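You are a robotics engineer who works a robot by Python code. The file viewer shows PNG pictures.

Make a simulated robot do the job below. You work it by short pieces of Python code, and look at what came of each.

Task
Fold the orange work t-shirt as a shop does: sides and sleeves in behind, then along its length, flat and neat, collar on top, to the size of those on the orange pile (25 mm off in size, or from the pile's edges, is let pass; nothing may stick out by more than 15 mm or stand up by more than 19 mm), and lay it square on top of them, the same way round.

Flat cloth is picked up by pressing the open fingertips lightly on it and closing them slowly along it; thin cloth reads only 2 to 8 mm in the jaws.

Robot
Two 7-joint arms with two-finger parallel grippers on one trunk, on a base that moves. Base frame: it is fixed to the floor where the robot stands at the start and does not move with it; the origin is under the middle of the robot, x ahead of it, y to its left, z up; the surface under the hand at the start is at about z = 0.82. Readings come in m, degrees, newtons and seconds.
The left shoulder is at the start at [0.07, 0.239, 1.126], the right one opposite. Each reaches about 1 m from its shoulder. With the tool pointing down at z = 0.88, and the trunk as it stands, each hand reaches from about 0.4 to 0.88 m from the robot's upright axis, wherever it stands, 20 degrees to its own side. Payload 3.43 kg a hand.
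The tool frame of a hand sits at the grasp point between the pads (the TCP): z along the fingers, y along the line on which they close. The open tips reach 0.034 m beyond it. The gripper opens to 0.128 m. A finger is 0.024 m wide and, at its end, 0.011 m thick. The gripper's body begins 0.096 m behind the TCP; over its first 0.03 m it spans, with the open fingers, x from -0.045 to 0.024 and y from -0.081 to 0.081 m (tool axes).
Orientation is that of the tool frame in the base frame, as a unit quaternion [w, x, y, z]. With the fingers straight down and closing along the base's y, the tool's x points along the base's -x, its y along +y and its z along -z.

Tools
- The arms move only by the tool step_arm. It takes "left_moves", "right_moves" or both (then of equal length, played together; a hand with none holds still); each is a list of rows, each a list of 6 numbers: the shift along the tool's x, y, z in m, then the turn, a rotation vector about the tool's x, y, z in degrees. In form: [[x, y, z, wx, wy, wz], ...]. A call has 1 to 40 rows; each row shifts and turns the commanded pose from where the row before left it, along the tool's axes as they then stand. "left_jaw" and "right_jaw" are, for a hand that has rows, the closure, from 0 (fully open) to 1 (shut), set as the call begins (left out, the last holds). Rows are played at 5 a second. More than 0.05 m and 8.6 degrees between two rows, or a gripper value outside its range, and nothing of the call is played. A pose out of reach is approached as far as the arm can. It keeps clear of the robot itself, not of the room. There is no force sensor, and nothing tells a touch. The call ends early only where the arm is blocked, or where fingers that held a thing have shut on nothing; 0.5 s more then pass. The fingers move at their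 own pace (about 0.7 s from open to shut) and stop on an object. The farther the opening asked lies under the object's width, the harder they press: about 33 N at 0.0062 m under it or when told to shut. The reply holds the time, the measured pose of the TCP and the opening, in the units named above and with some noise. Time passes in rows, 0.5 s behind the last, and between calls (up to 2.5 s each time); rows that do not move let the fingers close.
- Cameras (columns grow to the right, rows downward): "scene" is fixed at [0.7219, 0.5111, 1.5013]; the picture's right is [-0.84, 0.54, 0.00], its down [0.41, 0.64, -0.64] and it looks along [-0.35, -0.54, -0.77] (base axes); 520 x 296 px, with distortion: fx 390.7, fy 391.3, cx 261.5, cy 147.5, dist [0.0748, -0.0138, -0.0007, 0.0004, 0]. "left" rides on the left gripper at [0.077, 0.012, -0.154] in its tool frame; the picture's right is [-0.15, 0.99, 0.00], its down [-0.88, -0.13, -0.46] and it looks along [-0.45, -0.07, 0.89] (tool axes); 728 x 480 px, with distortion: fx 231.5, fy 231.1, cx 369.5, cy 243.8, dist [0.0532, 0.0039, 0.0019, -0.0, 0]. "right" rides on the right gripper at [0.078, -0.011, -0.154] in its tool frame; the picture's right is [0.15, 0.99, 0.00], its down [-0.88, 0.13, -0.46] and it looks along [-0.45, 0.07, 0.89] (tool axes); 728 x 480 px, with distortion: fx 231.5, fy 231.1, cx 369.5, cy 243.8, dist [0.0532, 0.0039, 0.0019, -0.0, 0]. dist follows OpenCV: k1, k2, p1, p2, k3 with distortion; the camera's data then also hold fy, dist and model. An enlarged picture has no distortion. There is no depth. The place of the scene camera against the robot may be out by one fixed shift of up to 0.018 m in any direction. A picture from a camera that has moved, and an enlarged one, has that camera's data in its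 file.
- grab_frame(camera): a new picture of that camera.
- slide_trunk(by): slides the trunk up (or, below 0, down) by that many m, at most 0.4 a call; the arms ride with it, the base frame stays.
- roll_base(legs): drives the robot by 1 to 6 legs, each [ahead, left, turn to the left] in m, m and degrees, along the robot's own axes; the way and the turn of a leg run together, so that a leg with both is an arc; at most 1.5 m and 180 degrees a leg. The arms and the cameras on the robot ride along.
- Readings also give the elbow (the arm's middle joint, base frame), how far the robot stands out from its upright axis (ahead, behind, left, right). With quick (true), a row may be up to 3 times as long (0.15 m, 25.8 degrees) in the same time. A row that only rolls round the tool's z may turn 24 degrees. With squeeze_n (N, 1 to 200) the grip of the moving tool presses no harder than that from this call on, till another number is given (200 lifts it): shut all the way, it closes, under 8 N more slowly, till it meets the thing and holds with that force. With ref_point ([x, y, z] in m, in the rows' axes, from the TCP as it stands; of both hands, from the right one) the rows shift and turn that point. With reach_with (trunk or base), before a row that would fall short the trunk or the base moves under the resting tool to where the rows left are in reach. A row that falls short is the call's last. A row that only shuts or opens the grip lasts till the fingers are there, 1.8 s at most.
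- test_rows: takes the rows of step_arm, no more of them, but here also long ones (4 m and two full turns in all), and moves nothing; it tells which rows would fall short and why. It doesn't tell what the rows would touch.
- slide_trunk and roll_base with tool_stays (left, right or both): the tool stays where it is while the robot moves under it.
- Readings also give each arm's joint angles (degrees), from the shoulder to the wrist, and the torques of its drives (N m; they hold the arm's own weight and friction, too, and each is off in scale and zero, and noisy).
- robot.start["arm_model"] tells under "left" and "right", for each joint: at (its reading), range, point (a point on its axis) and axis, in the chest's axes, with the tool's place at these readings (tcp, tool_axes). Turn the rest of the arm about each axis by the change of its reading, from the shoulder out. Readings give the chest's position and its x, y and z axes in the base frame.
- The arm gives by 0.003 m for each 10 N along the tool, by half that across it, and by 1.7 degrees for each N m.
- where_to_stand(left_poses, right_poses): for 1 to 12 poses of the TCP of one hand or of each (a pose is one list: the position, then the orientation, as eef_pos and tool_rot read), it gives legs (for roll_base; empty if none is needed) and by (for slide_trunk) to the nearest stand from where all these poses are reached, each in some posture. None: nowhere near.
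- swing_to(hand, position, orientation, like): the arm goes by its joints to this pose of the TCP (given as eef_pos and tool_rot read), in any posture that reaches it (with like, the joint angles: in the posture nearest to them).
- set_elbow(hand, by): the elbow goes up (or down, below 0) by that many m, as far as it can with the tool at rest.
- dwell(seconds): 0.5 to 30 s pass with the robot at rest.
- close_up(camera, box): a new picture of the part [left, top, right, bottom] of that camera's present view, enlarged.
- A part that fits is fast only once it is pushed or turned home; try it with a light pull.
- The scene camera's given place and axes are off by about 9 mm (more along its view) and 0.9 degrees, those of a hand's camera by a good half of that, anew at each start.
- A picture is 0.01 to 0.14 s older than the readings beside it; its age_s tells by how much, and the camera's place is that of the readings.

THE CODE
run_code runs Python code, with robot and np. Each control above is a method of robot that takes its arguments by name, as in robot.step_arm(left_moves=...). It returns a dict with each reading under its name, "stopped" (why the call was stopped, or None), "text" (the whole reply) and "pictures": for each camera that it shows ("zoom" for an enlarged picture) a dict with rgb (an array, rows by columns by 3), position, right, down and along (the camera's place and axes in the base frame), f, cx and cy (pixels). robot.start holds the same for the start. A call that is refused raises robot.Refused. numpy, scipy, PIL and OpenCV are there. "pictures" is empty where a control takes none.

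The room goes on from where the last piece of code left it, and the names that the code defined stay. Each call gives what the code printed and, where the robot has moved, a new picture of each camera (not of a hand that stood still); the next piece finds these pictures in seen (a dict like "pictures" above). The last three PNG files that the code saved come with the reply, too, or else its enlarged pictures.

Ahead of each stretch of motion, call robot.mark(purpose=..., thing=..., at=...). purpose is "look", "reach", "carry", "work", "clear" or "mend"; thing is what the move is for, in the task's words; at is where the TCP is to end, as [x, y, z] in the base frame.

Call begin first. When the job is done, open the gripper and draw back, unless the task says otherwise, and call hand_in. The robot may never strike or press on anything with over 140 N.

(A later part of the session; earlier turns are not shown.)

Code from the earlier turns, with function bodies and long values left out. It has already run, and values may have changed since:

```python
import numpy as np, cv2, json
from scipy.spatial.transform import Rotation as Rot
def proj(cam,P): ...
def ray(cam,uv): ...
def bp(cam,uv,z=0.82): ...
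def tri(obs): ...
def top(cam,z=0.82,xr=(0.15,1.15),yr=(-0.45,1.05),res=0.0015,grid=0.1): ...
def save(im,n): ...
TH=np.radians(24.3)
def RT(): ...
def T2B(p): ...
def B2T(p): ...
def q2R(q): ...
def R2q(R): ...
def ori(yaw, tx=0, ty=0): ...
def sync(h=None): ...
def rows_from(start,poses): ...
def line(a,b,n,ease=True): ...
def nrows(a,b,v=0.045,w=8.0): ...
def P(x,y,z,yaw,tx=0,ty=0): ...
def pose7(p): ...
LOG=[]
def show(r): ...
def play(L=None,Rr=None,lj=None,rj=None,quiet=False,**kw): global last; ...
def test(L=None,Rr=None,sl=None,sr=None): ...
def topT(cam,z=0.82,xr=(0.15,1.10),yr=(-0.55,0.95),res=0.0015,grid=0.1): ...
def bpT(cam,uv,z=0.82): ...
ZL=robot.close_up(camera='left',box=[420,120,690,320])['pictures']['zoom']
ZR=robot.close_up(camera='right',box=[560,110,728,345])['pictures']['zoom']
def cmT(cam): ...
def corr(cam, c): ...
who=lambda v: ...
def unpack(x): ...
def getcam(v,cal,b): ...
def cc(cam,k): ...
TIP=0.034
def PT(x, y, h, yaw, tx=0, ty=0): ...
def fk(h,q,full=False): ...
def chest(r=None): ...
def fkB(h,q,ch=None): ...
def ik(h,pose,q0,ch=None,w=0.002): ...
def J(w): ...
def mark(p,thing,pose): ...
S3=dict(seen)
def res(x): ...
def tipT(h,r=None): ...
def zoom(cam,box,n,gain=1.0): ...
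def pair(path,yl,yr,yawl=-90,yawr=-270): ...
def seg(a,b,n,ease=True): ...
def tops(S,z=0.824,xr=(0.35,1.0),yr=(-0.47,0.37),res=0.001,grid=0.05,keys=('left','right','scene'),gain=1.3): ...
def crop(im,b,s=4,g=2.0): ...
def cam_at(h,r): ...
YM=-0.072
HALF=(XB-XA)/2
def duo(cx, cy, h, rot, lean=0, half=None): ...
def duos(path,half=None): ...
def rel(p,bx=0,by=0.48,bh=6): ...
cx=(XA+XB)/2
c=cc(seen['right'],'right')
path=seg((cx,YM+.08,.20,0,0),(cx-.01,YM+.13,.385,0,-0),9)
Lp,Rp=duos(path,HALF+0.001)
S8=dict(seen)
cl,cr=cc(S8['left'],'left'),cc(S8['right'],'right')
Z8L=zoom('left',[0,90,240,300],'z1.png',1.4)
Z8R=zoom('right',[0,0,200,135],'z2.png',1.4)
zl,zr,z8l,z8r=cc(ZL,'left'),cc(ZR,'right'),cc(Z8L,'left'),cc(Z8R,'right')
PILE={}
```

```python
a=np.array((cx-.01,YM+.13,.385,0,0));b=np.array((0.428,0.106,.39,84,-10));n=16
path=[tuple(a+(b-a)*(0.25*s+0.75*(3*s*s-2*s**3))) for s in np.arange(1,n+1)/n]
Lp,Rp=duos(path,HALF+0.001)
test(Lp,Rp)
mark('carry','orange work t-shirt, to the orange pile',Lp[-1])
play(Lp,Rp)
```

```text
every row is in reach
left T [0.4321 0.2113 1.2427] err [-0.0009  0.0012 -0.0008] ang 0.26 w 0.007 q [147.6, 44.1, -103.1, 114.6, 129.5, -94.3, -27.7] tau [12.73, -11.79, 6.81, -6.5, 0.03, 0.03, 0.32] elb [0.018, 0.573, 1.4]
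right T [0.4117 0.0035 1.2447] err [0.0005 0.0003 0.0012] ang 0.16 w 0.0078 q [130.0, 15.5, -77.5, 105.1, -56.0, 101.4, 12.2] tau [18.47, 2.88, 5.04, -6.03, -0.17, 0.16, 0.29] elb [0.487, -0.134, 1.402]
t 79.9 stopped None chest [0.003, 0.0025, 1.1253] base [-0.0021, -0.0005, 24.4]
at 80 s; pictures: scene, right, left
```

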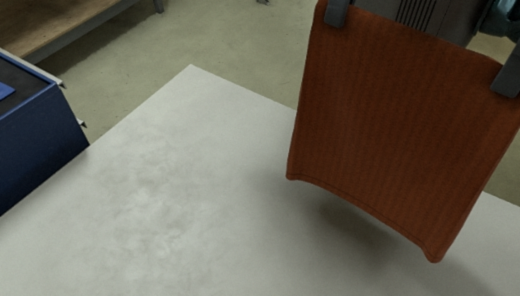

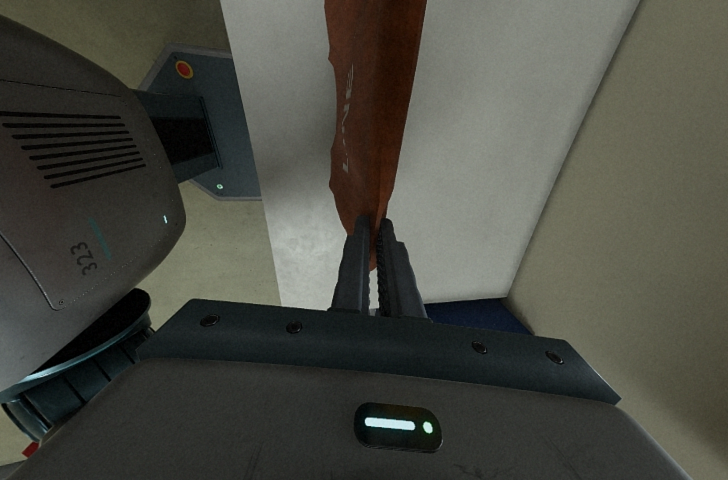

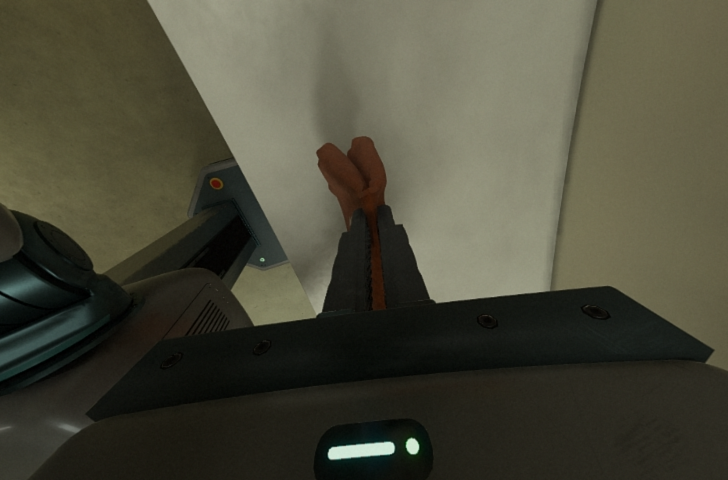

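```python
mark('carry','orange work t-shirt, to the orange pile',duo(.42,.63,.39,90,-10)[0])
last=robot.roll_base(legs=[[0.025,0.479,6]]);LOG.append(last);sync();show(last);print(last['text'])
```

```text
left T [0.4091 0.7291 1.2427] err [0. 0. 0.] ang 0.0 w 0.007 q [147.8, 44.0, -103.2, 114.8, 129.3, -94.2, -27.3] tau [12.65, -10.87, 6.69, -5.63, -0.12, 0.14, 0.37] elb [-0.235, 1.005, 1.401]
right T [0.41   0.5202 1.2437] err [0. 0. 0.] ang 0.0 w 0.0078 q [130.0, 15.6, -77.5, 105.3, -56.0, 101.4, 12.3] tau [19.04, 2.59, 5.05, -6.43, -0.18, 0.16, 0.29] elb [0.303, 0.348, 1.402]
t 83.5 stopped None chest [-0.1931, 0.437, 1.1253] base [-0.1949, 0.4337, 30.0]
time_s: 83.5
left_eef_pos: [0.0728, 0.8328, 1.2427]
left_tool_rot: [0.048, 0.542, 0.836, 0.075]
left_width: 0.007
left_joint angles: [147.8, 44.0, -103.2, 114.8, 129.3, -94.2, -27.3]
left_joint torques: [12.65, -10.87, 6.69, -5.63, -0.12, 0.14, 0.37]
left_elbow: [-0.235, 1.005, 1.401]
right_eef_pos: [0.1596, 0.6428, 1.2437]
right_tool_rot: [0.047, 0.543, 0.835, 0.072]
right_width: 0.0078
right_joint angles: [130.0, 15.6, -77.5, 105.3, -56.0, 101.4, 12.3]
right_joint torques: [19.04, 2.59, 5.05, -6.43, -0.18, 0.16, 0.29]
right_elbow: [0.303, 0.348, 1.402]
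trunk travel left (down, up): [-0.606, 0.334]
robot x, y, heading: [-0.1949, 0.4337, 30.0]
stands out: [0.48, 0.3, 0.59, 0.39]
chest position: [-0.1931, 0.437, 1.1253]
chest axes: [[0.8648, 0.5022, -0.0032], [-0.5022, 0.8648, -0.0017], [0.0019, 0.0031, 1.0]]
at 84 s; pictures: scene, right, left
```

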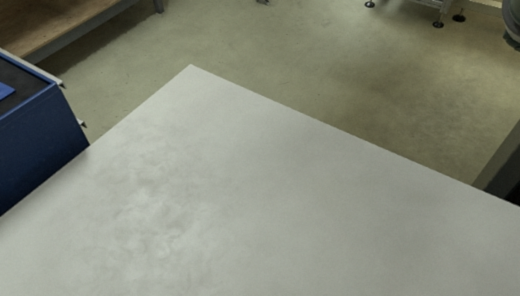

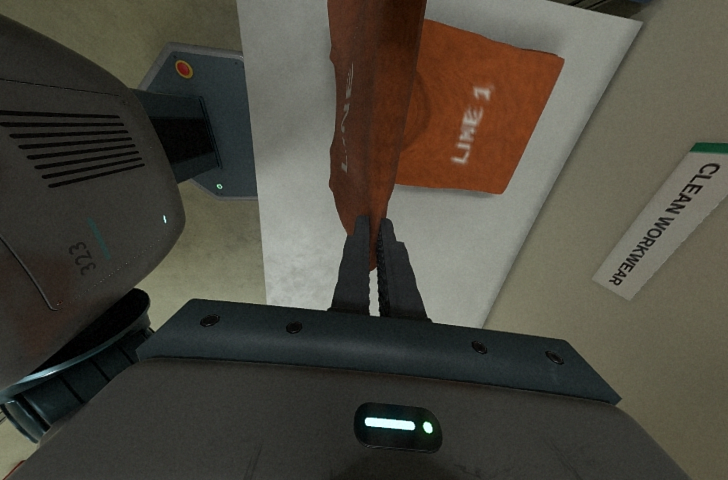

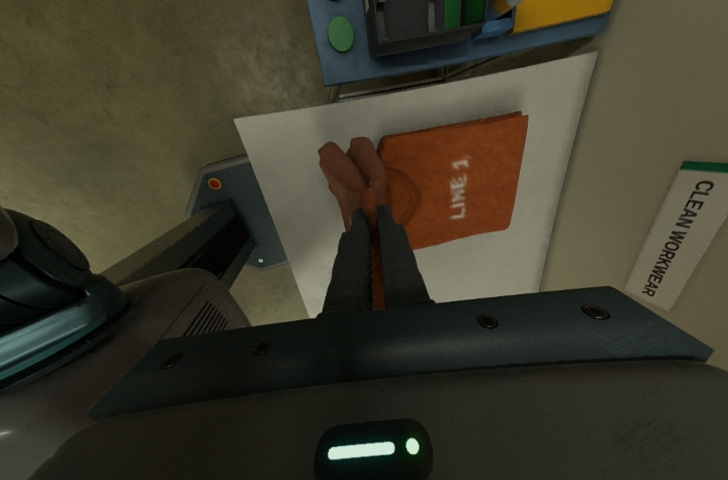

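```python
S9=dict(seen)
Z9L=zoom('left',[300,90,560,270],'t.png');Z9R=zoom('right',[320,0,600,210],'t.png')
a=top(cc(Z9L,'left'),0.87,(0.33,0.90),(0.44,0.84),0.0008,0.05);b=top(cc(Z9R,'right'),0.87,(0.33,0.90),(0.44,0.84),0.0008,0.05)
save(np.clip(np.hstack([a,b])*1.4,0,255).astype(np.uint8),'z1.png')
save(np.clip(Z9L['rgb']*1.4,0,255).astype(np.uint8),'z2.png');save(np.clip(Z9R['rgb']*1.4,0,255).astype(np.uint8),'z3.png')
print(np.round(bp(cc(S9['left'],'left'),[(235,119),(597,52)],0.82),3),np.round(bp(cc(S9['right'],'right'),[(642,22)],0.82),3))
```

```text
[[0.23  0.841 0.82 ]
 [1.012 0.842 0.82 ]] [[1.007 0.841 0.82 ]]
at 85 s; pictures: z1.png, z2.png, z3.png
```

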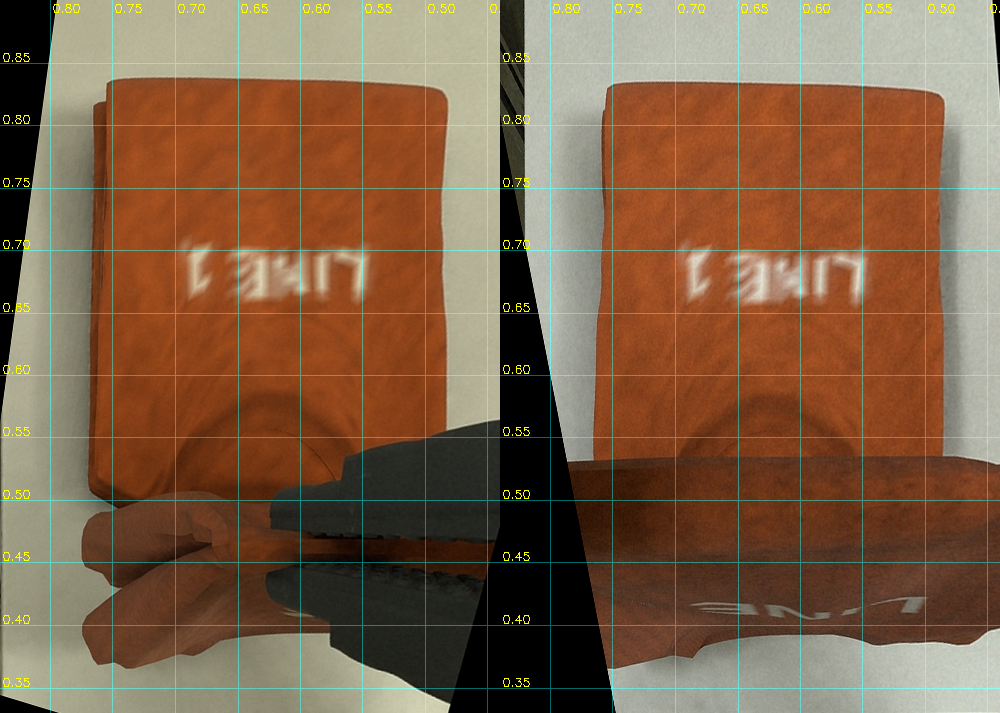

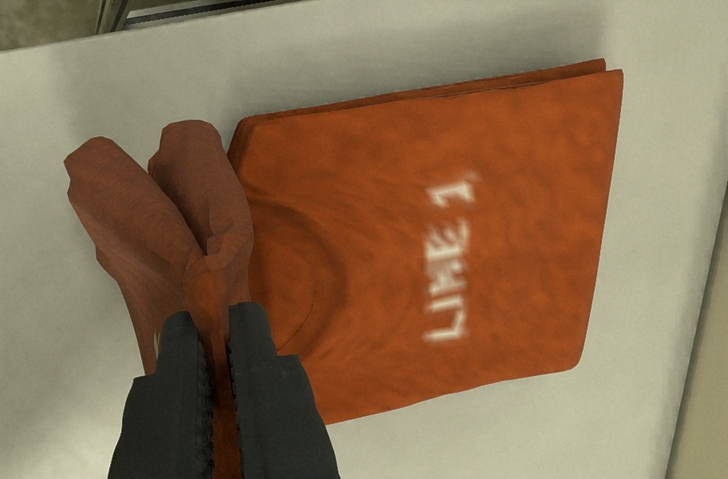

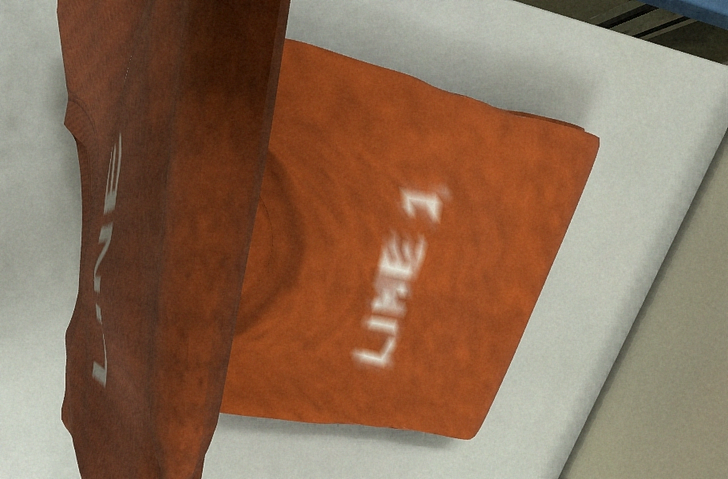

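```python
PY=0.628
way=np.array([(0.416,0.39,-10),(0.425,0.355,-10),(0.45,0.33,-10),(0.50,0.305,-9),(0.56,0.272,-8),(0.65,0.205,-7),(0.73,0.135,-6),(0.785,0.082,-6),(0.80,0.068,-6)])
d=np.r_[0,np.cumsum(np.hypot(*np.diff(way[:,:2],axis=0).T))]
def wp(s): return [float(np.interp(s,d,way[:,k])) for k in range(3)]
def pp(ss): 
    o=[]
    for s in ss:
        x,h,l=wp(s);f=min(1,s/0.08);o.append((x,0.6247+(PY-0.6247)*f,h,90.2-0.7*f,l))
    return o
print(d)
Lp,Rp=duos(pp(np.linspace(0,d[-1],22)[1:])+[(0.855,PY,0.078,89.5,-17)],HALF+0.001);test(Lp,Rp)
Lp,Rp=duos(pp(np.linspace(0,0.27,13)[1:]),HALF+0.001)
mark('carry','orange work t-shirt, onto the orange pile',duo(.80,PY,.068,89.5,-6)[0])
play(Lp,Rp)
zoom('left',[230,90,520,290],'z1.png',1.5);zoom('right',[150,0,520,260],'z2.png',1.5)
```

```text
[0.         0.03613862 0.07149396 0.12739566 0.19587193 0.30807265
 0.4143741  0.49075473 0.51127302]
every row is in reach
left T [0.6173 0.7314 1.0811] err [ 0.0012 -0.0006 -0.0004] ang 0.25 w 0.007 q [123.9, 34.0, -111.9, 95.1, 111.6, -81.4, -41.0] tau [20.74, -5.68, 9.03, -4.8, 0.12, 0.14, 0.17] elb [-0.09, 1.02, 1.324]
right T [0.6149 0.524  1.0814] err [ 0.0007 -0.0001 -0.0001] ang 0.16 w 0.0078 q [110.6, 16.1, -89.9, 90.1, -77.8, 94.3, -9.3] tau [26.34, 0.7, 7.0, -3.58, -0.19, -0.14, 0.32] elb [0.37, 0.384, 1.274]
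t 89.1 stopped None chest [-0.1912, 0.4368, 1.1255] base [-0.1948, 0.4337, 30.0]
at 89 s; pictures: scene, right, left, z1.png, z2.png
```

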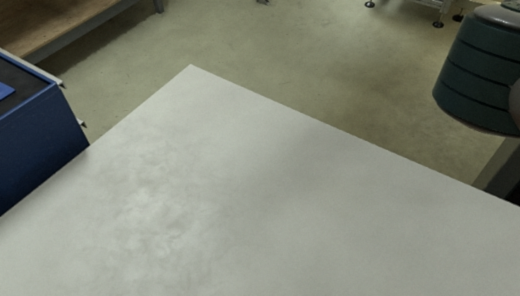

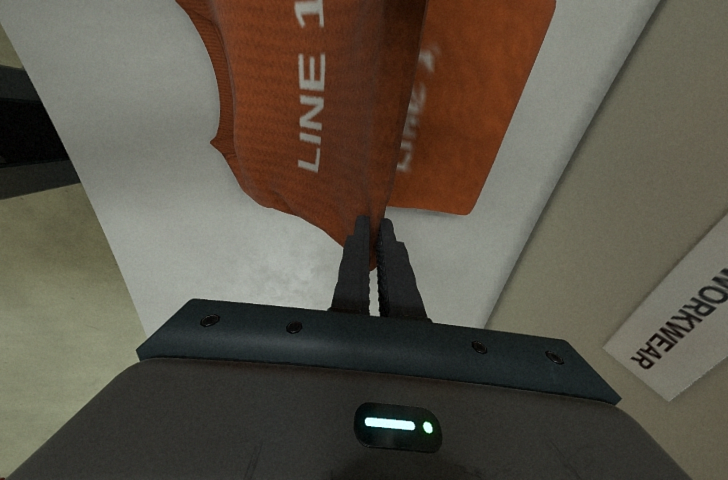

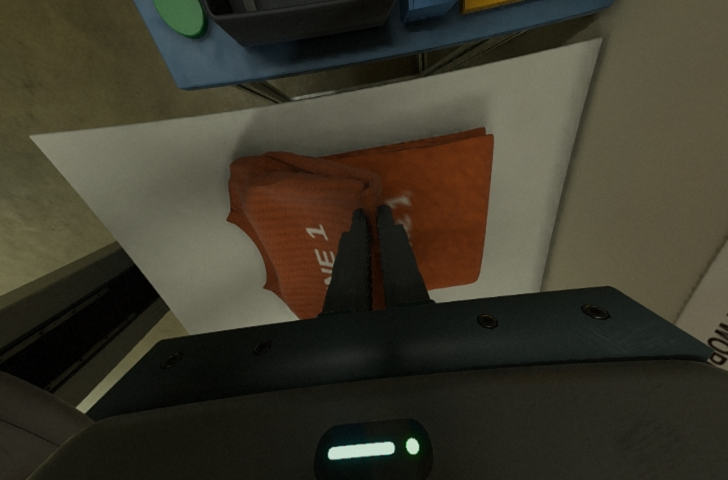

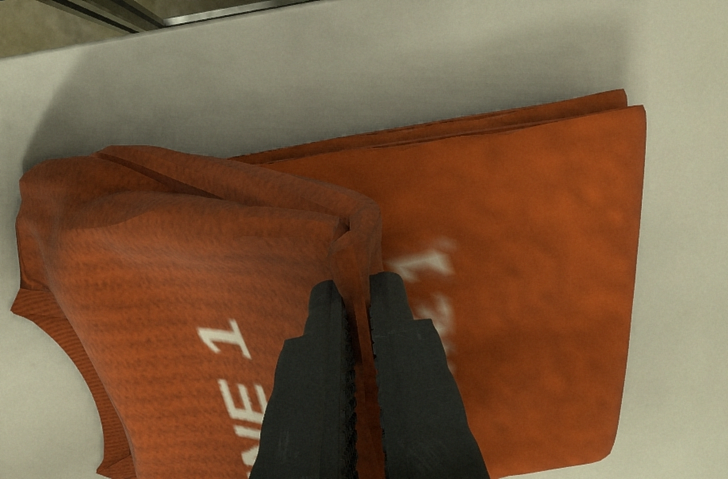

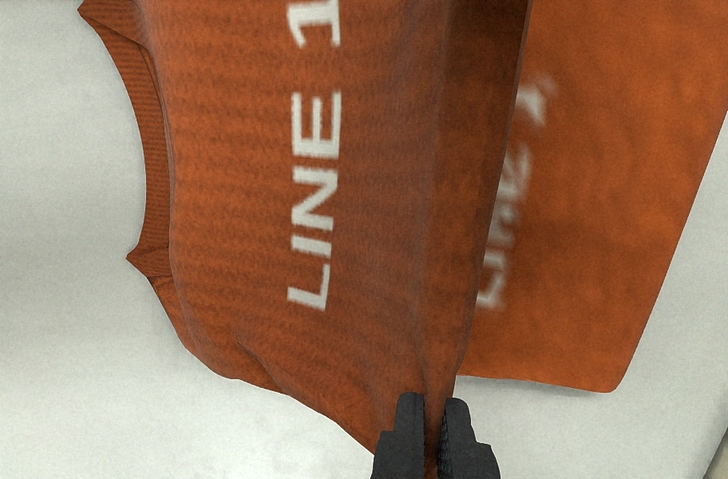

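```python
Lp,Rp=duos(pp(np.linspace(0.27,d[-2],12)[1:]),HALF+0.001)
play(Lp,Rp)
```

```text
left T [0.7832 0.7314 0.9353] err [ 0.0008 -0.0006 -0.0005] ang 0.12 w 0.007 q [103.2, 17.5, -112.9, 55.5, 108.2, -76.6, -61.7] tau [25.88, -1.78, 7.18, -4.21, 0.1, 0.18, 0.2] elb [0.049, 0.968, 1.209]
right T [0.7814 0.5239 0.9356] err [ 0.0009 -0.0001 -0.0002] ang 0.32 w 0.0078 q [96.4, 6.2, -95.5, 53.5, -87.2, 85.9, -36.4] tau [31.92, 0.58, 5.39, -2.19, -0.33, -0.23, 0.3] elb [0.362, 0.464, 1.17]
t 92.1 stopped None chest [-0.1906, 0.437, 1.1255] base [-0.1949, 0.4337, 30.0]
at 92 s; pictures: scene, right, left
```

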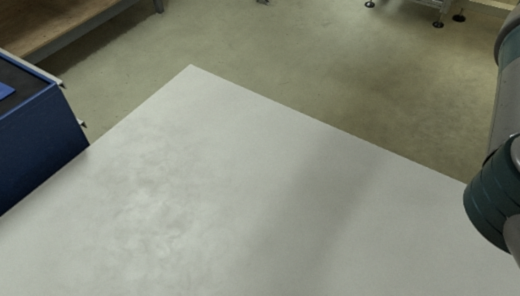

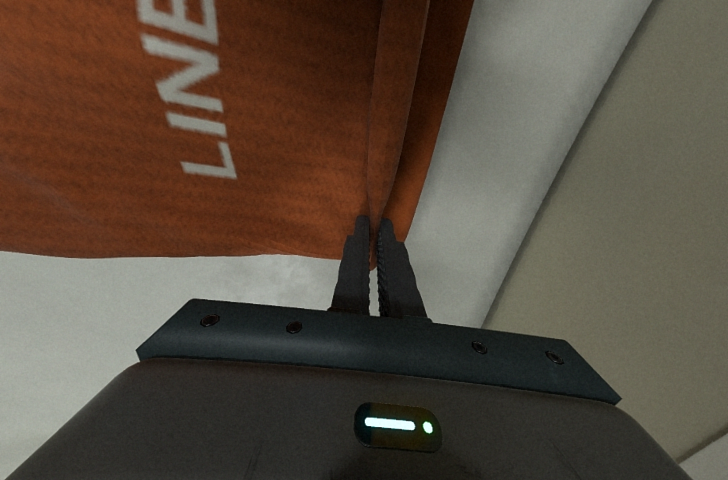

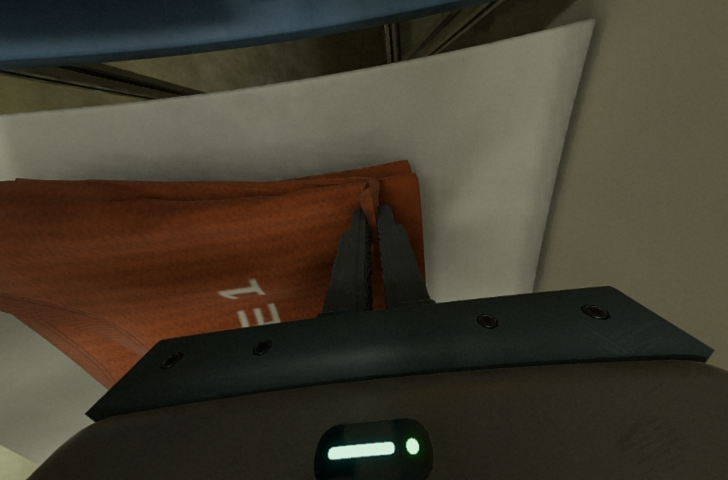

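```python
S10=dict(seen)
def ptop(S,z=0.885,n='z1.png',g=1.4):
    ims=[top(cc(S[k],k),z,(0.40,0.90),(0.43,0.83),0.0008,0.05) for k in('left','right')]
    for im in ims:
        pl=np.array([(0.473,0.553),(0.51,0.488),(0.829,0.486),(0.836,0.757),(0.512,0.766),(0.474,0.70),(0.488,0.627)])
        pts=np.stack([(0.83-pl[:,1])/0.0008,(0.90-pl[:,0])/0.0008],1).round().astype(np.int32);cv2.polylines(im,[pts],True,(0,180,0),1)
    save(np.clip(np.hstack(ims)*g,0,255).astype(np.uint8),n)
ptop(S10)
zoom('left',[60,100,460,340],'z2.png',1.5);zoom('right',[0,0,480,310],'z3.png',1.4)
```

```text
at 92 s; pictures: z1.png, z2.png, z3.png
```

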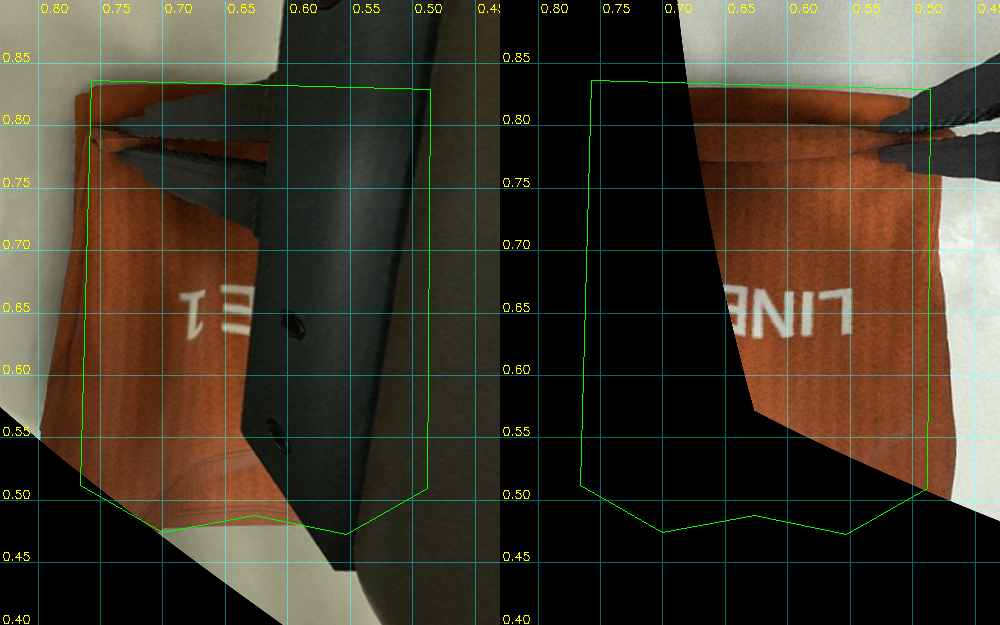

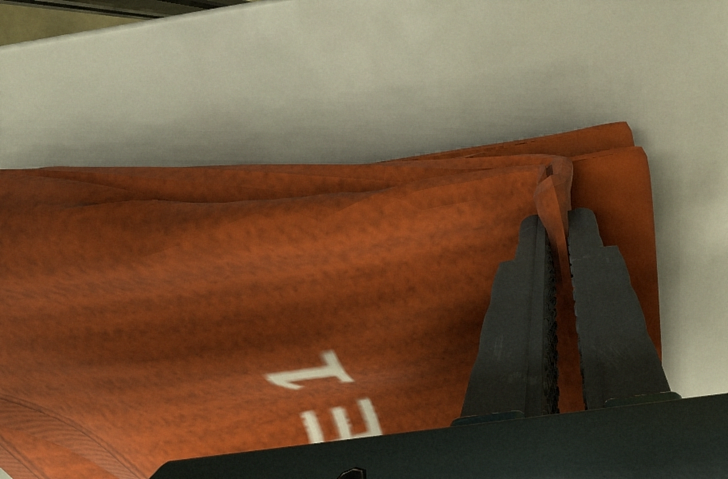

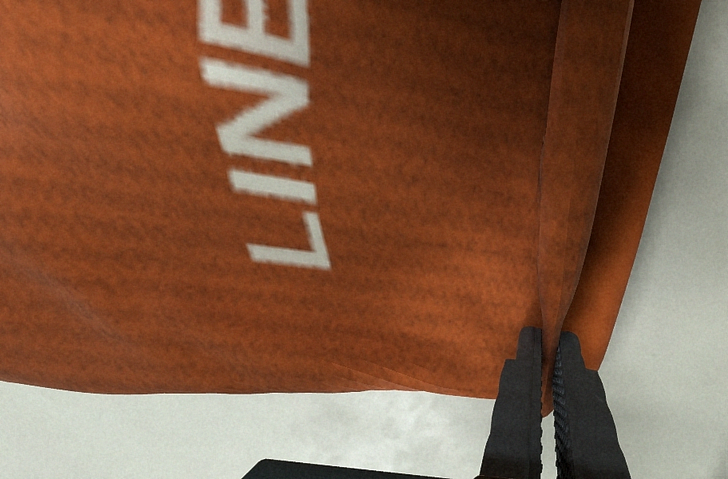

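```python
zoom('left',[0,140,200,330],'z1.png',1.8);zoom('left',[150,140,420,260],'z2.png',1.8);zoom('right',[0,160,260,300],'z3.png',1.5)
print(cc(S10['left'],'left')['position'],cc(S10['right'],'right')['position'])
```

```text
[0.77484153 0.80182334 1.08365824] [0.7503868  0.60298556 1.09079646]
at 92 s; pictures: z1.png, z2.png, z3.png
```

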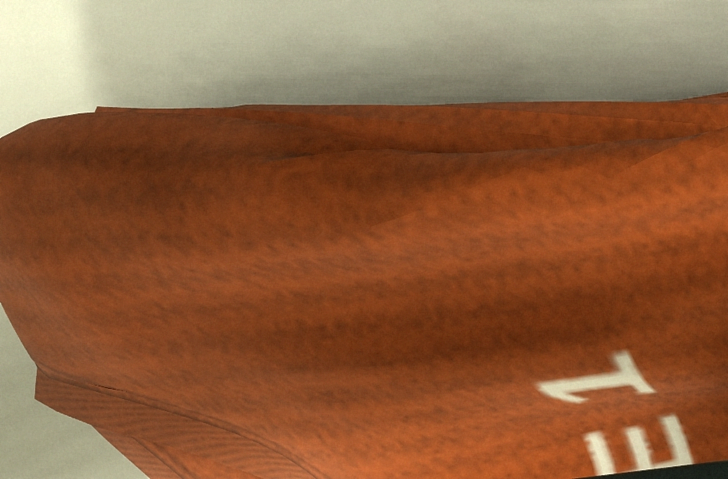

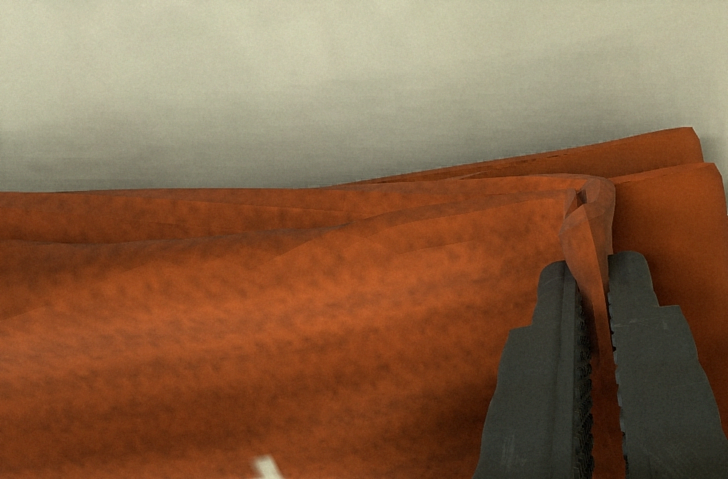

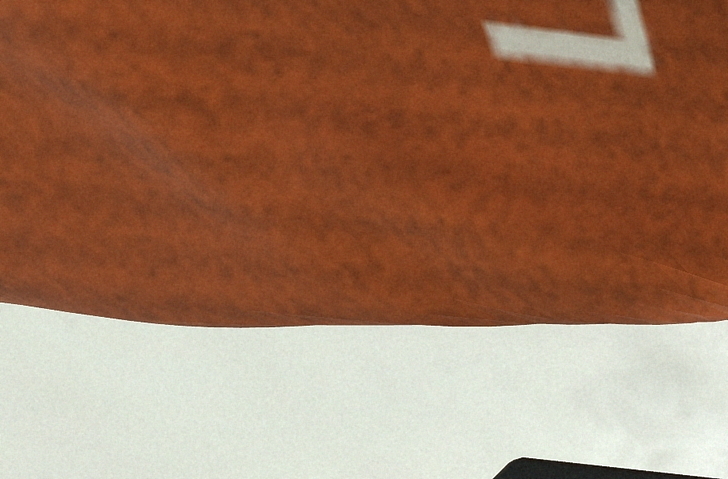

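```python
import shutil, os
print(shutil.which('gcc'), shutil.which('cc'), os.cpu_count())
for i,r in enumerate(LOG[-8:]): print(len(LOG)-8+i,r['time_s'])
rA=[x for x in LOG if abs(x['time_s']-79.9)<0.2][0];rB=[x for x in LOG if abs(x['time_s']-89.1)<0.2][0]
def tips(r,h): return B2T(np.array(r[h+'_eef_pos'])+q2R(r[h+'_tool_rot']).apply([0,0,TIP]))
tl,tr=tips(rA,'left'),tips(rA,'right');u=(tl-tr);u[2]=0;u/=np.linalg.norm(u);nrm=np.array([u[1],-u[0],0]);mid=(tl+tr)/2
sc=cc(S3['scene'],'scene')
for off in(0.0,0.03,0.05):
    o=[]
    for uv in[(316,5),(300,100),(287,176),(300,178),(365,208),(425,250),(435,263),(446,255),(485,185),(519,122)]:
        rr=ray(sc,uv)[0];t=(off+(mid-sc['position'])@nrm)/(rr@nrm);p=sc['position']+t*rr-mid;o.append((round(p@u,3),round(p[2],3)))
    print(off,[(float(a),float(b)) for a,b in o])
c=cc(S8['left'],'left');print('S8 lobes',np.round(bp(c,[(392,133),(350,140),(401,135),(339,148)],0.91),3).tolist(),np.round(tips([x for x in LOG if abs(x['time_s']-74.8)<0.2][0],'left'),3))
c=cc(S9['left'],'left');print('S9 lobes',np.round(bp(c,[(362,137),(327,143),(372,141),(317,152)],0.915),3).tolist())
c=cam_at('left',rB);print('mid lay L',np.round(bp(c,[(270,153),(232,165),(228,220),(264,288)],0.87),3).tolist())
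c=cam_at('right',rB);print('mid lay R',np.round(bp(c,[(262,206),(245,195),(211,143)],0.86),3).tolist())
c=cc(S10['left'],'left');print('now L',np.round(bp(c,[(17,178),(0,183),(150,180),(280,180),(378,180)],0.878),3).tolist())
c=cc(S10['right'],'right');print('now R',np.round(bp(c,[(0,251),(70,258),(200,256),(300,254)],0.885),3).tolist())
```

```text
None None 2
33 68.0
34 69.0
35 71.4
36 74.8
37 79.9
38 83.5
39 89.1
40 92.1
0.0 [(-0.14, 0.012), (-0.149, -0.164), (-0.162, -0.392), (-0.13, -0.372), (0.014, -0.342), (0.134, -0.357), (0.158, -0.376), (0.163, -0.337), (0.147, -0.147), (0.135, -0.034)]
0.03 [(-0.123, 0.032), (-0.132, -0.131), (-0.143, -0.344), (-0.114, -0.325), (0.02, -0.297), (0.132, -0.311), (0.154, -0.329), (0.159, -0.292), (0.144, -0.116), (0.133, -0.011)]
0.05 [(-0.112, 0.045), (-0.12, -0.11), (-0.131, -0.312), (-0.102, -0.294), (0.025, -0.267), (0.13, -0.281), (0.152, -0.297), (0.156, -0.262), (0.142, -0.095), (0.131, 0.004)]
S8 lobes [[0.72, 0.009, 0.91], [0.721, 0.088, 0.91], [0.714, -0.007, 0.91], [0.71, 0.111, 0.91]] [0.673 0.059 1.204]
S9 lobes [[0.461, 0.777, 0.915], [0.395, 0.777, 0.915], [0.479, 0.767, 0.915], [0.373, 0.765, 0.915]]
mid lay L [[0.512, 0.786, 0.87], [0.459, 0.779, 0.87], [0.421, 0.706, 0.87], [0.426, 0.575, 0.87]]
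mid lay R [[0.474, 0.466, 0.86], [0.451, 0.481, 0.86], [0.417, 0.549, 0.86]]
now L [[0.55, 0.799, 0.878], [0.539, 0.797, 0.878], [0.624, 0.786, 0.878], [0.717, 0.771, 0.878], [0.798, 0.756, 0.878]]
now R [[0.5, 0.469, 0.885], [0.537, 0.465, 0.885], [0.631, 0.472, 0.885], [0.719, 0.481, 0.885]]
at 92 s; pictures: none, as the robot has not moved
```

```python
def basenow():
    x,y,hd=last['robot x, y, heading'];p=B2T([x,y,0]);return p[0],p[1],hd-np.degrees(TH)
def remap(p,bx,by,bh):
    # pose wanted from stand (bx,by,bh) -> the same pose relative to the present stand
    x0,y0,h0=basenow();Rz=Rot.from_euler('z',h0-bh,degrees=True)
    return (T2B(Rz.apply(B2T(p[0])-[bx,by,0])+[x0,y0,0]),Rz*p[1])
def two(cx,cy,h,yl,yr,tx=0,half=0.10):
    return PT(cx+half,cy,h,yl,tx,0),PT(cx-half,cy,h,yr,tx,0)
c0=0.51
for by,bh in((-0.05,0),(-0.02,-6)):
  for yl_,yr_ in((-90,-90),):
    seqA=[duo(.43,by+.15,.39,90+bh,-10),duo(.47,by+.28,.39,45,-5),duo(c0,.42,.39,0,10),duo(c0,.25,.2,0,5),duo(c0,.05,.02,0,5),duo(c0,-.01,.03,0,0)]
    seqB=[two(c0,.2,.1,-135,-135),two(c0,.365,0,yl_,yr_,10),two(c0,.05,.25,yl_,yr_),two(c0,-.2,.15,yl_,yr_,-5),two(c0,-.35,.01,yl_,yr_,-15)]
    for nm,sq in(('A',seqA),('B',seqA[:3]+seqB)):
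        print(by,bh,nm,end=': ');test([remap(a,0,by,bh) for a,b in sq],[remap(b,0,by,bh) for a,b in sq])
```

```text
-0.05 0 A: right hand would fall short: row 3, 4 (row 3: the arm would meet the robot's body; short by 0.23 m and 42.0 degrees; another posture of the arm reaches the last pose; with reach_with the robot looks for a place from which the rows are in reach)
-0.05 0 B: right hand would fall short: row 3, 4, 5, 6 (row 3: the arm would meet the robot's body; short by 0.23 m and 42.0 degrees; another posture of the arm reaches the last pose; with reach_with the robot looks for a place from which the rows are in reach)
-0.02 -6 A: right hand would fall short: row 2, 3, 4 (row 2: the arm would meet the robot's body; short by 0.016 m and 4.0 degrees; another posture of the arm reaches the last pose; with reach_with the robot looks for a place from which the rows are in reach)
-0.02 -6 B: right hand would fall short: row 2, 3, 4, 5, 6 (row 2: the arm would meet the robot's body; short by 0.016 m and 4.0 degrees; another posture of the arm reaches the last pose; with reach_with the robot looks for a place from which the rows are in reach)
at 92 s; pictures: scene
```

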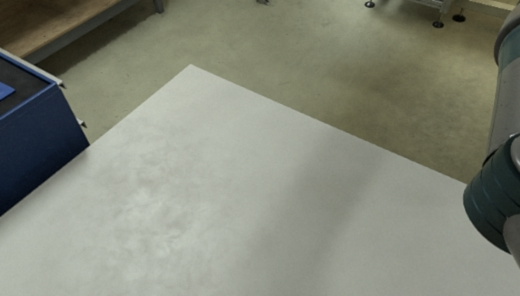

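```python
def tst(sq,by,bh,nm=''):
    print(nm,by,bh,end=': ');test([remap(a,0,by,bh) for a,b in sq],[remap(b,0,by,bh) for a,b in sq])
c0=0.52
for by,bh in((0.27,0),(0.27,-4)):
    seqA=[duo(.43,by+.14,.39,90+bh,-10),duo(.47,by+.13,.39,45,-5),duo(c0,.41,.39,0,5),duo(c0,.24,.2,0,5),duo(c0,.05,.02,0,0),duo(c0,-.01,.03,0,-5)]
    tst(seqA,by,bh,'A')
    for yl_,yr_ in((-90,-90),(-270,-270),(-270,-90),(-180,-180)):
        seqB=[two(c0,.2,.1,(yl_-180)/2,(yr_-180)/2),two(c0,.365,0,yl_,yr_,0),two(c0,.2,.17,yl_,yr_),two(c0,.05,.22,yl_,yr_),two(c0,.02,.01,yl_,yr_,-5)]
        tst(seqA[:5]+seqB,by,bh,'B %d %d'%(yl_,yr_))
```

```text
A 0.27 0: left hand would fall short: row 6 (row 6: joint 2 at its end (1 is at the shoulder); short by 0.012 m and 1.0 degrees; no clear posture reaches the last pose from here; it does with the base 0.1 m ahead and 0.0 to the left and the trunk moved by 0.15; it does with the tool turned by [-8.0, -29.0, 2.0] degrees about the base axes; with reach_with the robot looks for a place from which the rows are in reach)
B -90 -90 0.27 0: every row is in reach
B -270 -270 0.27 0: left hand would fall short: row 7, 8, 9, 10 (row 7: joint 7 at its end (1 is at the shoulder); short by 0.103 m and 24.0 degrees; the last pose is in reach with the trunk moved by 0.05 m; with reach_with the robot looks for a place from which the rows are in reach)
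right hand would fall short: row 7, 10 (row 7: the arm would meet the robot's body; short by 0.013 m and 3.0 degrees; another posture of the arm reaches the last pose; with reach_with the robot looks for a place from which the rows are in reach)
B -270 -90 0.27 0: left hand would fall short: row 7, 8, 9, 10 (row 7: joint 7 at its end (1 is at the shoulder); short by 0.103 m and 24.0 degrees; the last pose is in reach with the trunk moved by 0.05 m; with reach_with the robot looks for a place from which the rows are in reach)
B -180 -180 0.27 0: every row is in reach
A 0.27 -4: every row is in reach
B -90 -90 0.27 -4: every row is in reach
B -270 -270 0.27 -4: left hand would fall short: row 7, 8, 9, 10 (row 7: joint 7 at its end (1 is at the shoulder); short by 0.094 m and 22.0 degrees; the last pose is in reach with the trunk moved by 0.05 m; with reach_with the robot looks for a place from which the rows are in reach)
right hand would fall short: row 7 (row 7: the arm would meet the robot's body; short by 0.015 m and 3.0 degrees; another posture of the arm reaches the last pose; with reach_with the robot looks for a place from which the rows are in reach)
B -270 -90 0.27 -4: left hand would fall short: row 7, 8, 9, 10 (row 7: joint 7 at its end (1 is at the shoulder); short by 0.094 m and 22.0 degrees; the last pose is in reach with the trunk moved by 0.05 m; with reach_with the robot looks for a place from which the rows are in reach)
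B -180 -180 0.27 -4: every row is in reach
at 92 s; pictures: scene
```

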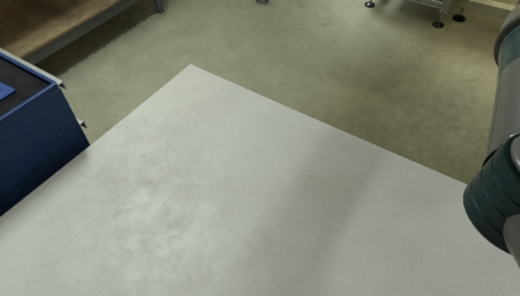

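```python
x0,y0,h0=basenow();BY1,BH1=0.27,-4
Rz=Rot.from_euler('z',h0-BH1,degrees=True);cen=Rz.apply([c0,0.41-BY1,0])+[x0,y0,0]
path=seg((0.785,PY,0.082,89.5,-6),(0.47,PY,0.415,89.5,-8),13)
a=np.array(path[-1]);b=np.array((cen[0],cen[1],.415,h0-BH1,0));n=15
path+=[tuple(a+(b-a)*(0.25*s+0.75*(3*s*s-2*s**3))) for s in np.arange(1,n+1)/n]
Lp,Rp=duos(path,HALF+0.001);test(Lp,Rp);print(b)
```

```text
every row is in reach
[0.48981857 0.70109271 0.415      9.7        0.        ]
at 92 s; pictures: scene
```

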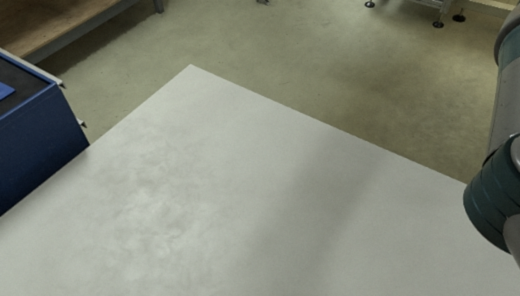

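```python
mark('mend','orange work t-shirt, side folds rolled open: back to the table',duo(c0,0.41,.415,0)[0])
play(Lp,Rp,quiet=True)
x0,y0,h0=basenow();dv=Rot.from_euler('z',-(h0+BH1)/2,degrees=True).apply([0-x0,BY1-y0,0])
last=robot.roll_base(legs=[[float(dv[0]),float(dv[1]),float(BH1-h0)]]);LOG.append(last);sync();show(last);print(basenow(),tips(last,'left'),tips(last,'right'))
```

```text
left T [0.6245 0.4069 1.2689] err [0. 0. 0.] ang 0.0 w 0.007 q [132.8, 24.8, -104.6, 70.8, 125.2, -106.7, -129.7] tau [20.42, -3.67, 7.58, -4.74, 0.17, 0.07, 0.14] elb [0.1, 0.738, 1.393]
right T [0.4164 0.406  1.2695] err [0. 0. 0.] ang 0.0 w 0.0078 q [145.7, -6.2, -99.5, 75.7, -32.8, 91.2, 73.8] tau [16.6, 11.81, 3.42, -7.58, 0.06, -0.1, 0.49] elb [0.239, 0.202, 1.471]
t 101.9 stopped None chest [-0.1063, 0.246, 1.1249] base [-0.1081, 0.2377, 20.3]
(np.float64(-0.0007057311638572666), np.float64(0.2611252610214576), np.float64(-4.0)) [0.62437869 0.40682135 1.23490014] [0.41633783 0.40617533 1.23550034]
at 102 s; pictures: scene, right, left
```

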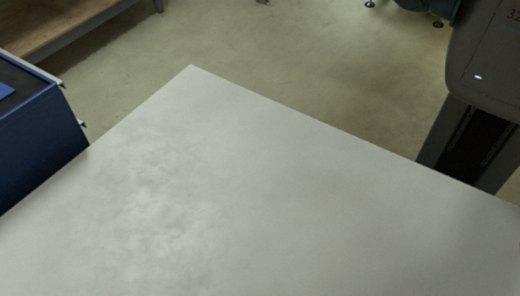

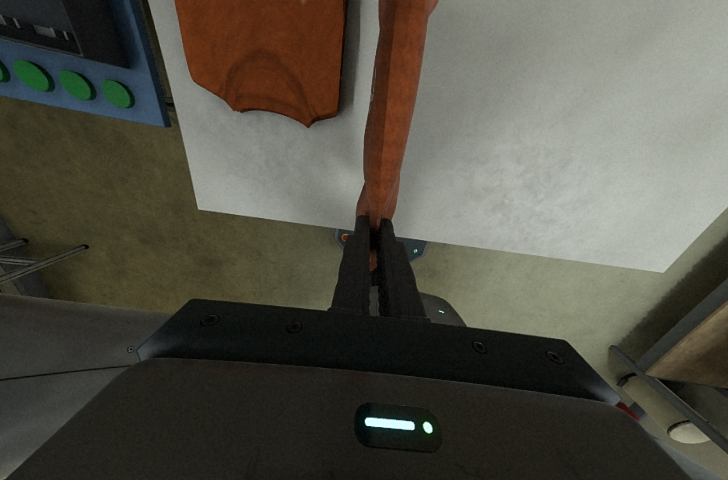

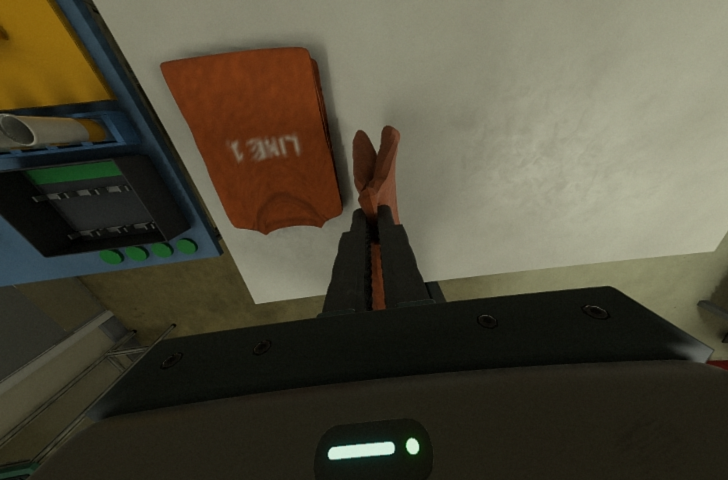

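```python
S11=dict(seen)
z=zoom('left',[320,110,440,240],'z1.png',1.7);zoom('right',[320,130,440,290],'z2.png',1.7)
c=cc(S11['left'],'left');print(np.round(bp(c,[(390,125),(360,130),(399,131),(353,140)],0.94),3).tolist())
c=cc(S11['left'],'left');print(np.round(bp(c,[(161,63),(308,48),(266,235),(321,228)],0.868),3).tolist())
```

```text
[[0.685, 0.358, 0.94], [0.685, 0.413, 0.94], [0.673, 0.342, 0.94], [0.671, 0.429, 0.94]]
[[0.833, 0.752, 0.868], [0.824, 0.486, 0.868], [0.478, 0.696, 0.868], [0.477, 0.552, 0.868]]
at 105 s; pictures: z1.png, z2.png
```

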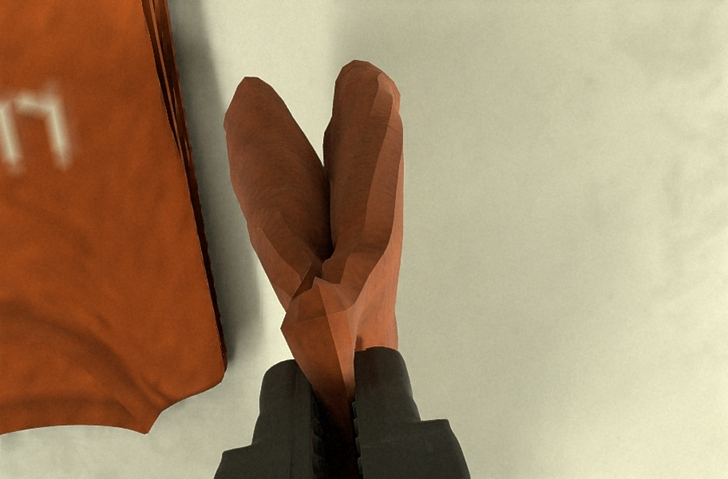

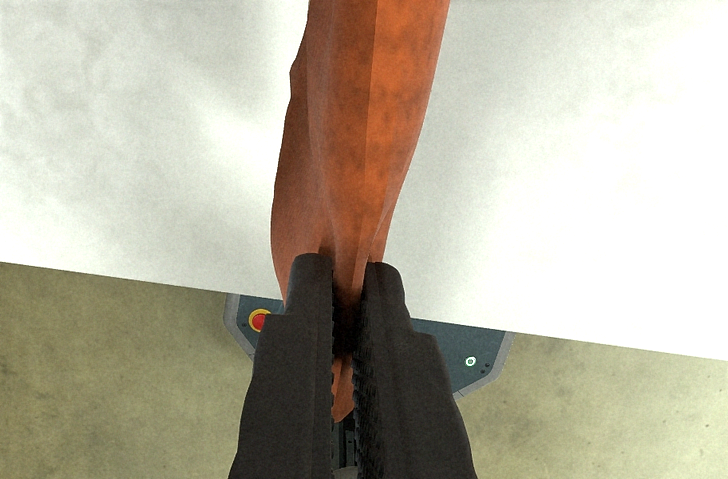

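```python
cx1=0.5204
way=np.array([(0.4065,0.415,0),(0.42,0.375,0),(0.42,0.345,0),(0.385,0.315,0),(0.22,0.19,0),(0.07,0.05,-2),(0.025,0.018,-3)])
d=np.r_[0,np.cumsum(np.hypot(*np.diff(way[:,:2],axis=0).T))]
path=[(cx1,)+tuple(wp(s)[:2])+(0,wp(s)[2]) for s in np.linspace(0,d[-1],24)[1:]]
Lp,Rp=duos(path,HALF+0.001)
p2=seg(path[-1],(cx1,0.005,0.022,0,-5),3,False)+[(cx1,0.0,0.04,0,-5),(cx1,0.02,0.07,0,-4),(cx1,0.055,0.09,0,-2)]
L2,R2=duos(p2,HALF+0.001)
test(Lp+L2,Rp+R2)
mark('mend','orange work t-shirt, lay it on the table to refold',Lp[-1])
play(Lp,Rp)
```

```text
every row is in reach
left T [0.6243 0.0252 0.8722] err [-0.0001 -0.0015  0.0002] ang 0.39 w 0.007 q [99.9, -14.7, -112.0, 56.0, 113.0, -73.0, -110.2] tau [22.49, 3.12, 6.62, -3.87, 0.2, 0.31, 0.06] elb [0.297, 0.504, 1.182]
right T [0.4166 0.0263 0.8716] err [ 0.0002 -0.0005 -0.0004] ang 0.18 w 0.0078 q [114.6, 41.6, -123.9, 135.6, -89.2, 68.5, 84.7] tau [18.75, -3.86, 5.06, -1.58, -0.09, 0.1, 0.44] elb [0.427, -0.093, 1.249]
t 110.4 stopped None chest [-0.1052, 0.243, 1.1242] base [-0.1081, 0.2377, 20.3]
at 110 s; pictures: scene, right, left
```

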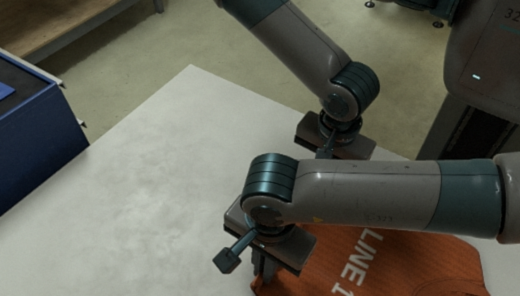

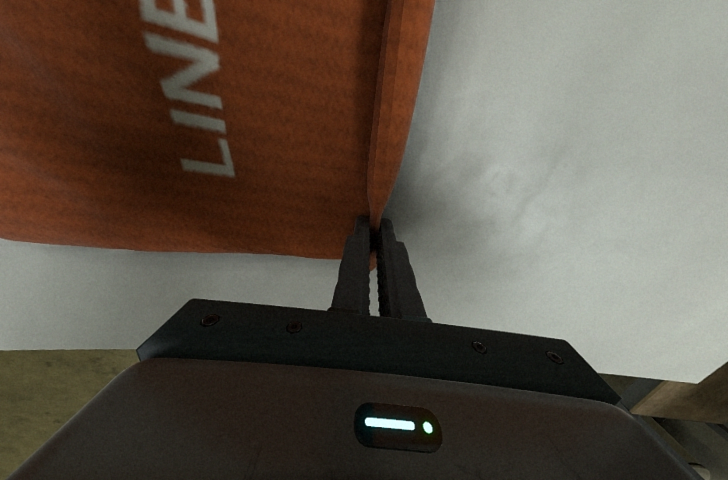

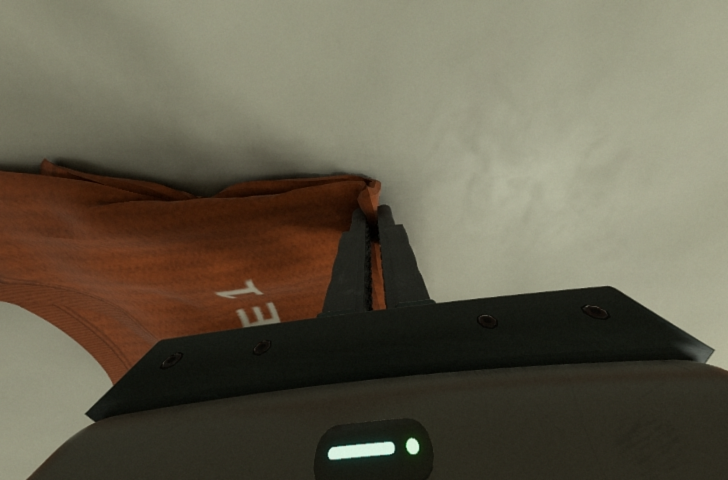

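```python
p3=p2[:-1]+seg(p2[-2],(cx1,0.22,0.13,0,0),7)
L2,R2=duos(p3,HALF+0.001)
mark('mend','orange work t-shirt, let go and reach for the collar',L2[-1])
play(L2,R2,lj=J(0.05),rj=J(0.05))
```

```text
left T [0.6246 0.2195 0.9837] err [ 0.0002 -0.0005 -0.0003] ang 0.41 w 0.0503 q [113.3, 10.8, -110.3, 85.3, 114.2, -77.3, -108.3] tau [22.67, 2.98, 8.47, -4.17, 0.08, 0.12, 0.15] elb [0.225, 0.678, 1.282]
right T [0.4168 0.2208 0.9833] err [ 0.0004  0.0008 -0.0007] ang 0.18 w 0.0503 q [122.0, 17.1, -107.7, 124.8, -67.8, 67.7, 94.6] tau [20.67, 1.9, 5.52, -3.74, 0.04, -0.02, 0.38] elb [0.411, 0.08, 1.338]
t 113.9 stopped None chest [-0.1052, 0.2447, 1.1241] base [-0.1081, 0.2377, 20.3]
at 114 s; pictures: scene, right, left
```

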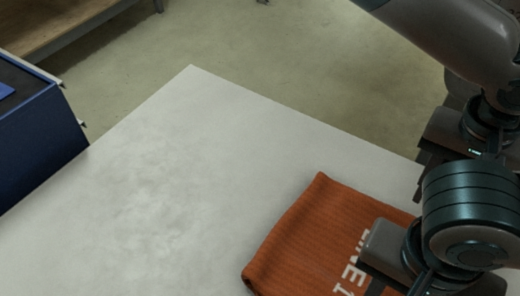

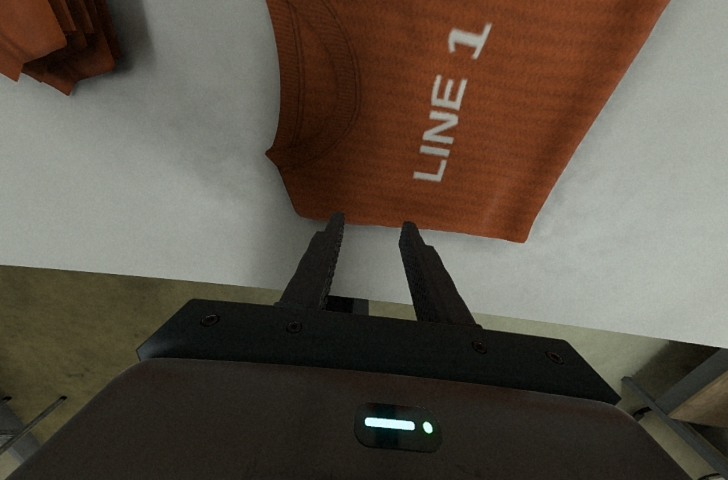

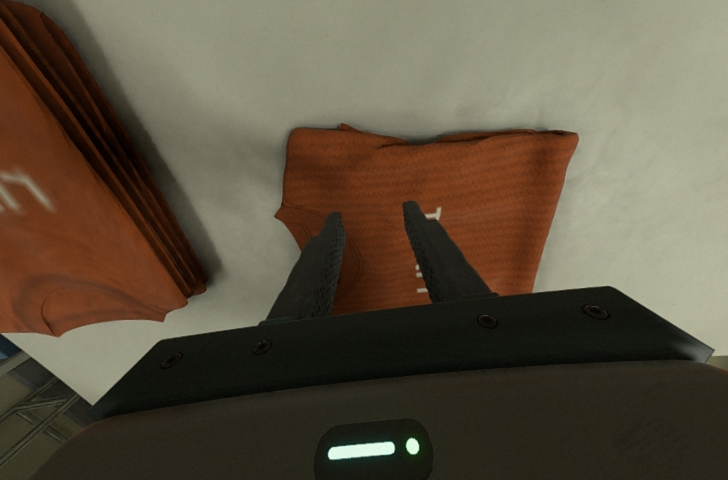

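```python
S12=dict(seen);tops(S12,z=0.832,xr=(0.30,0.76),yr=(-0.08,0.46),res=0.0007,keys=('left','right'),gain=1.5)
zoom('left',[150,110,580,300],'z1.png',1.6)
```

```text
at 114 s; pictures: top_left.png, top_right.png, z1.png
```

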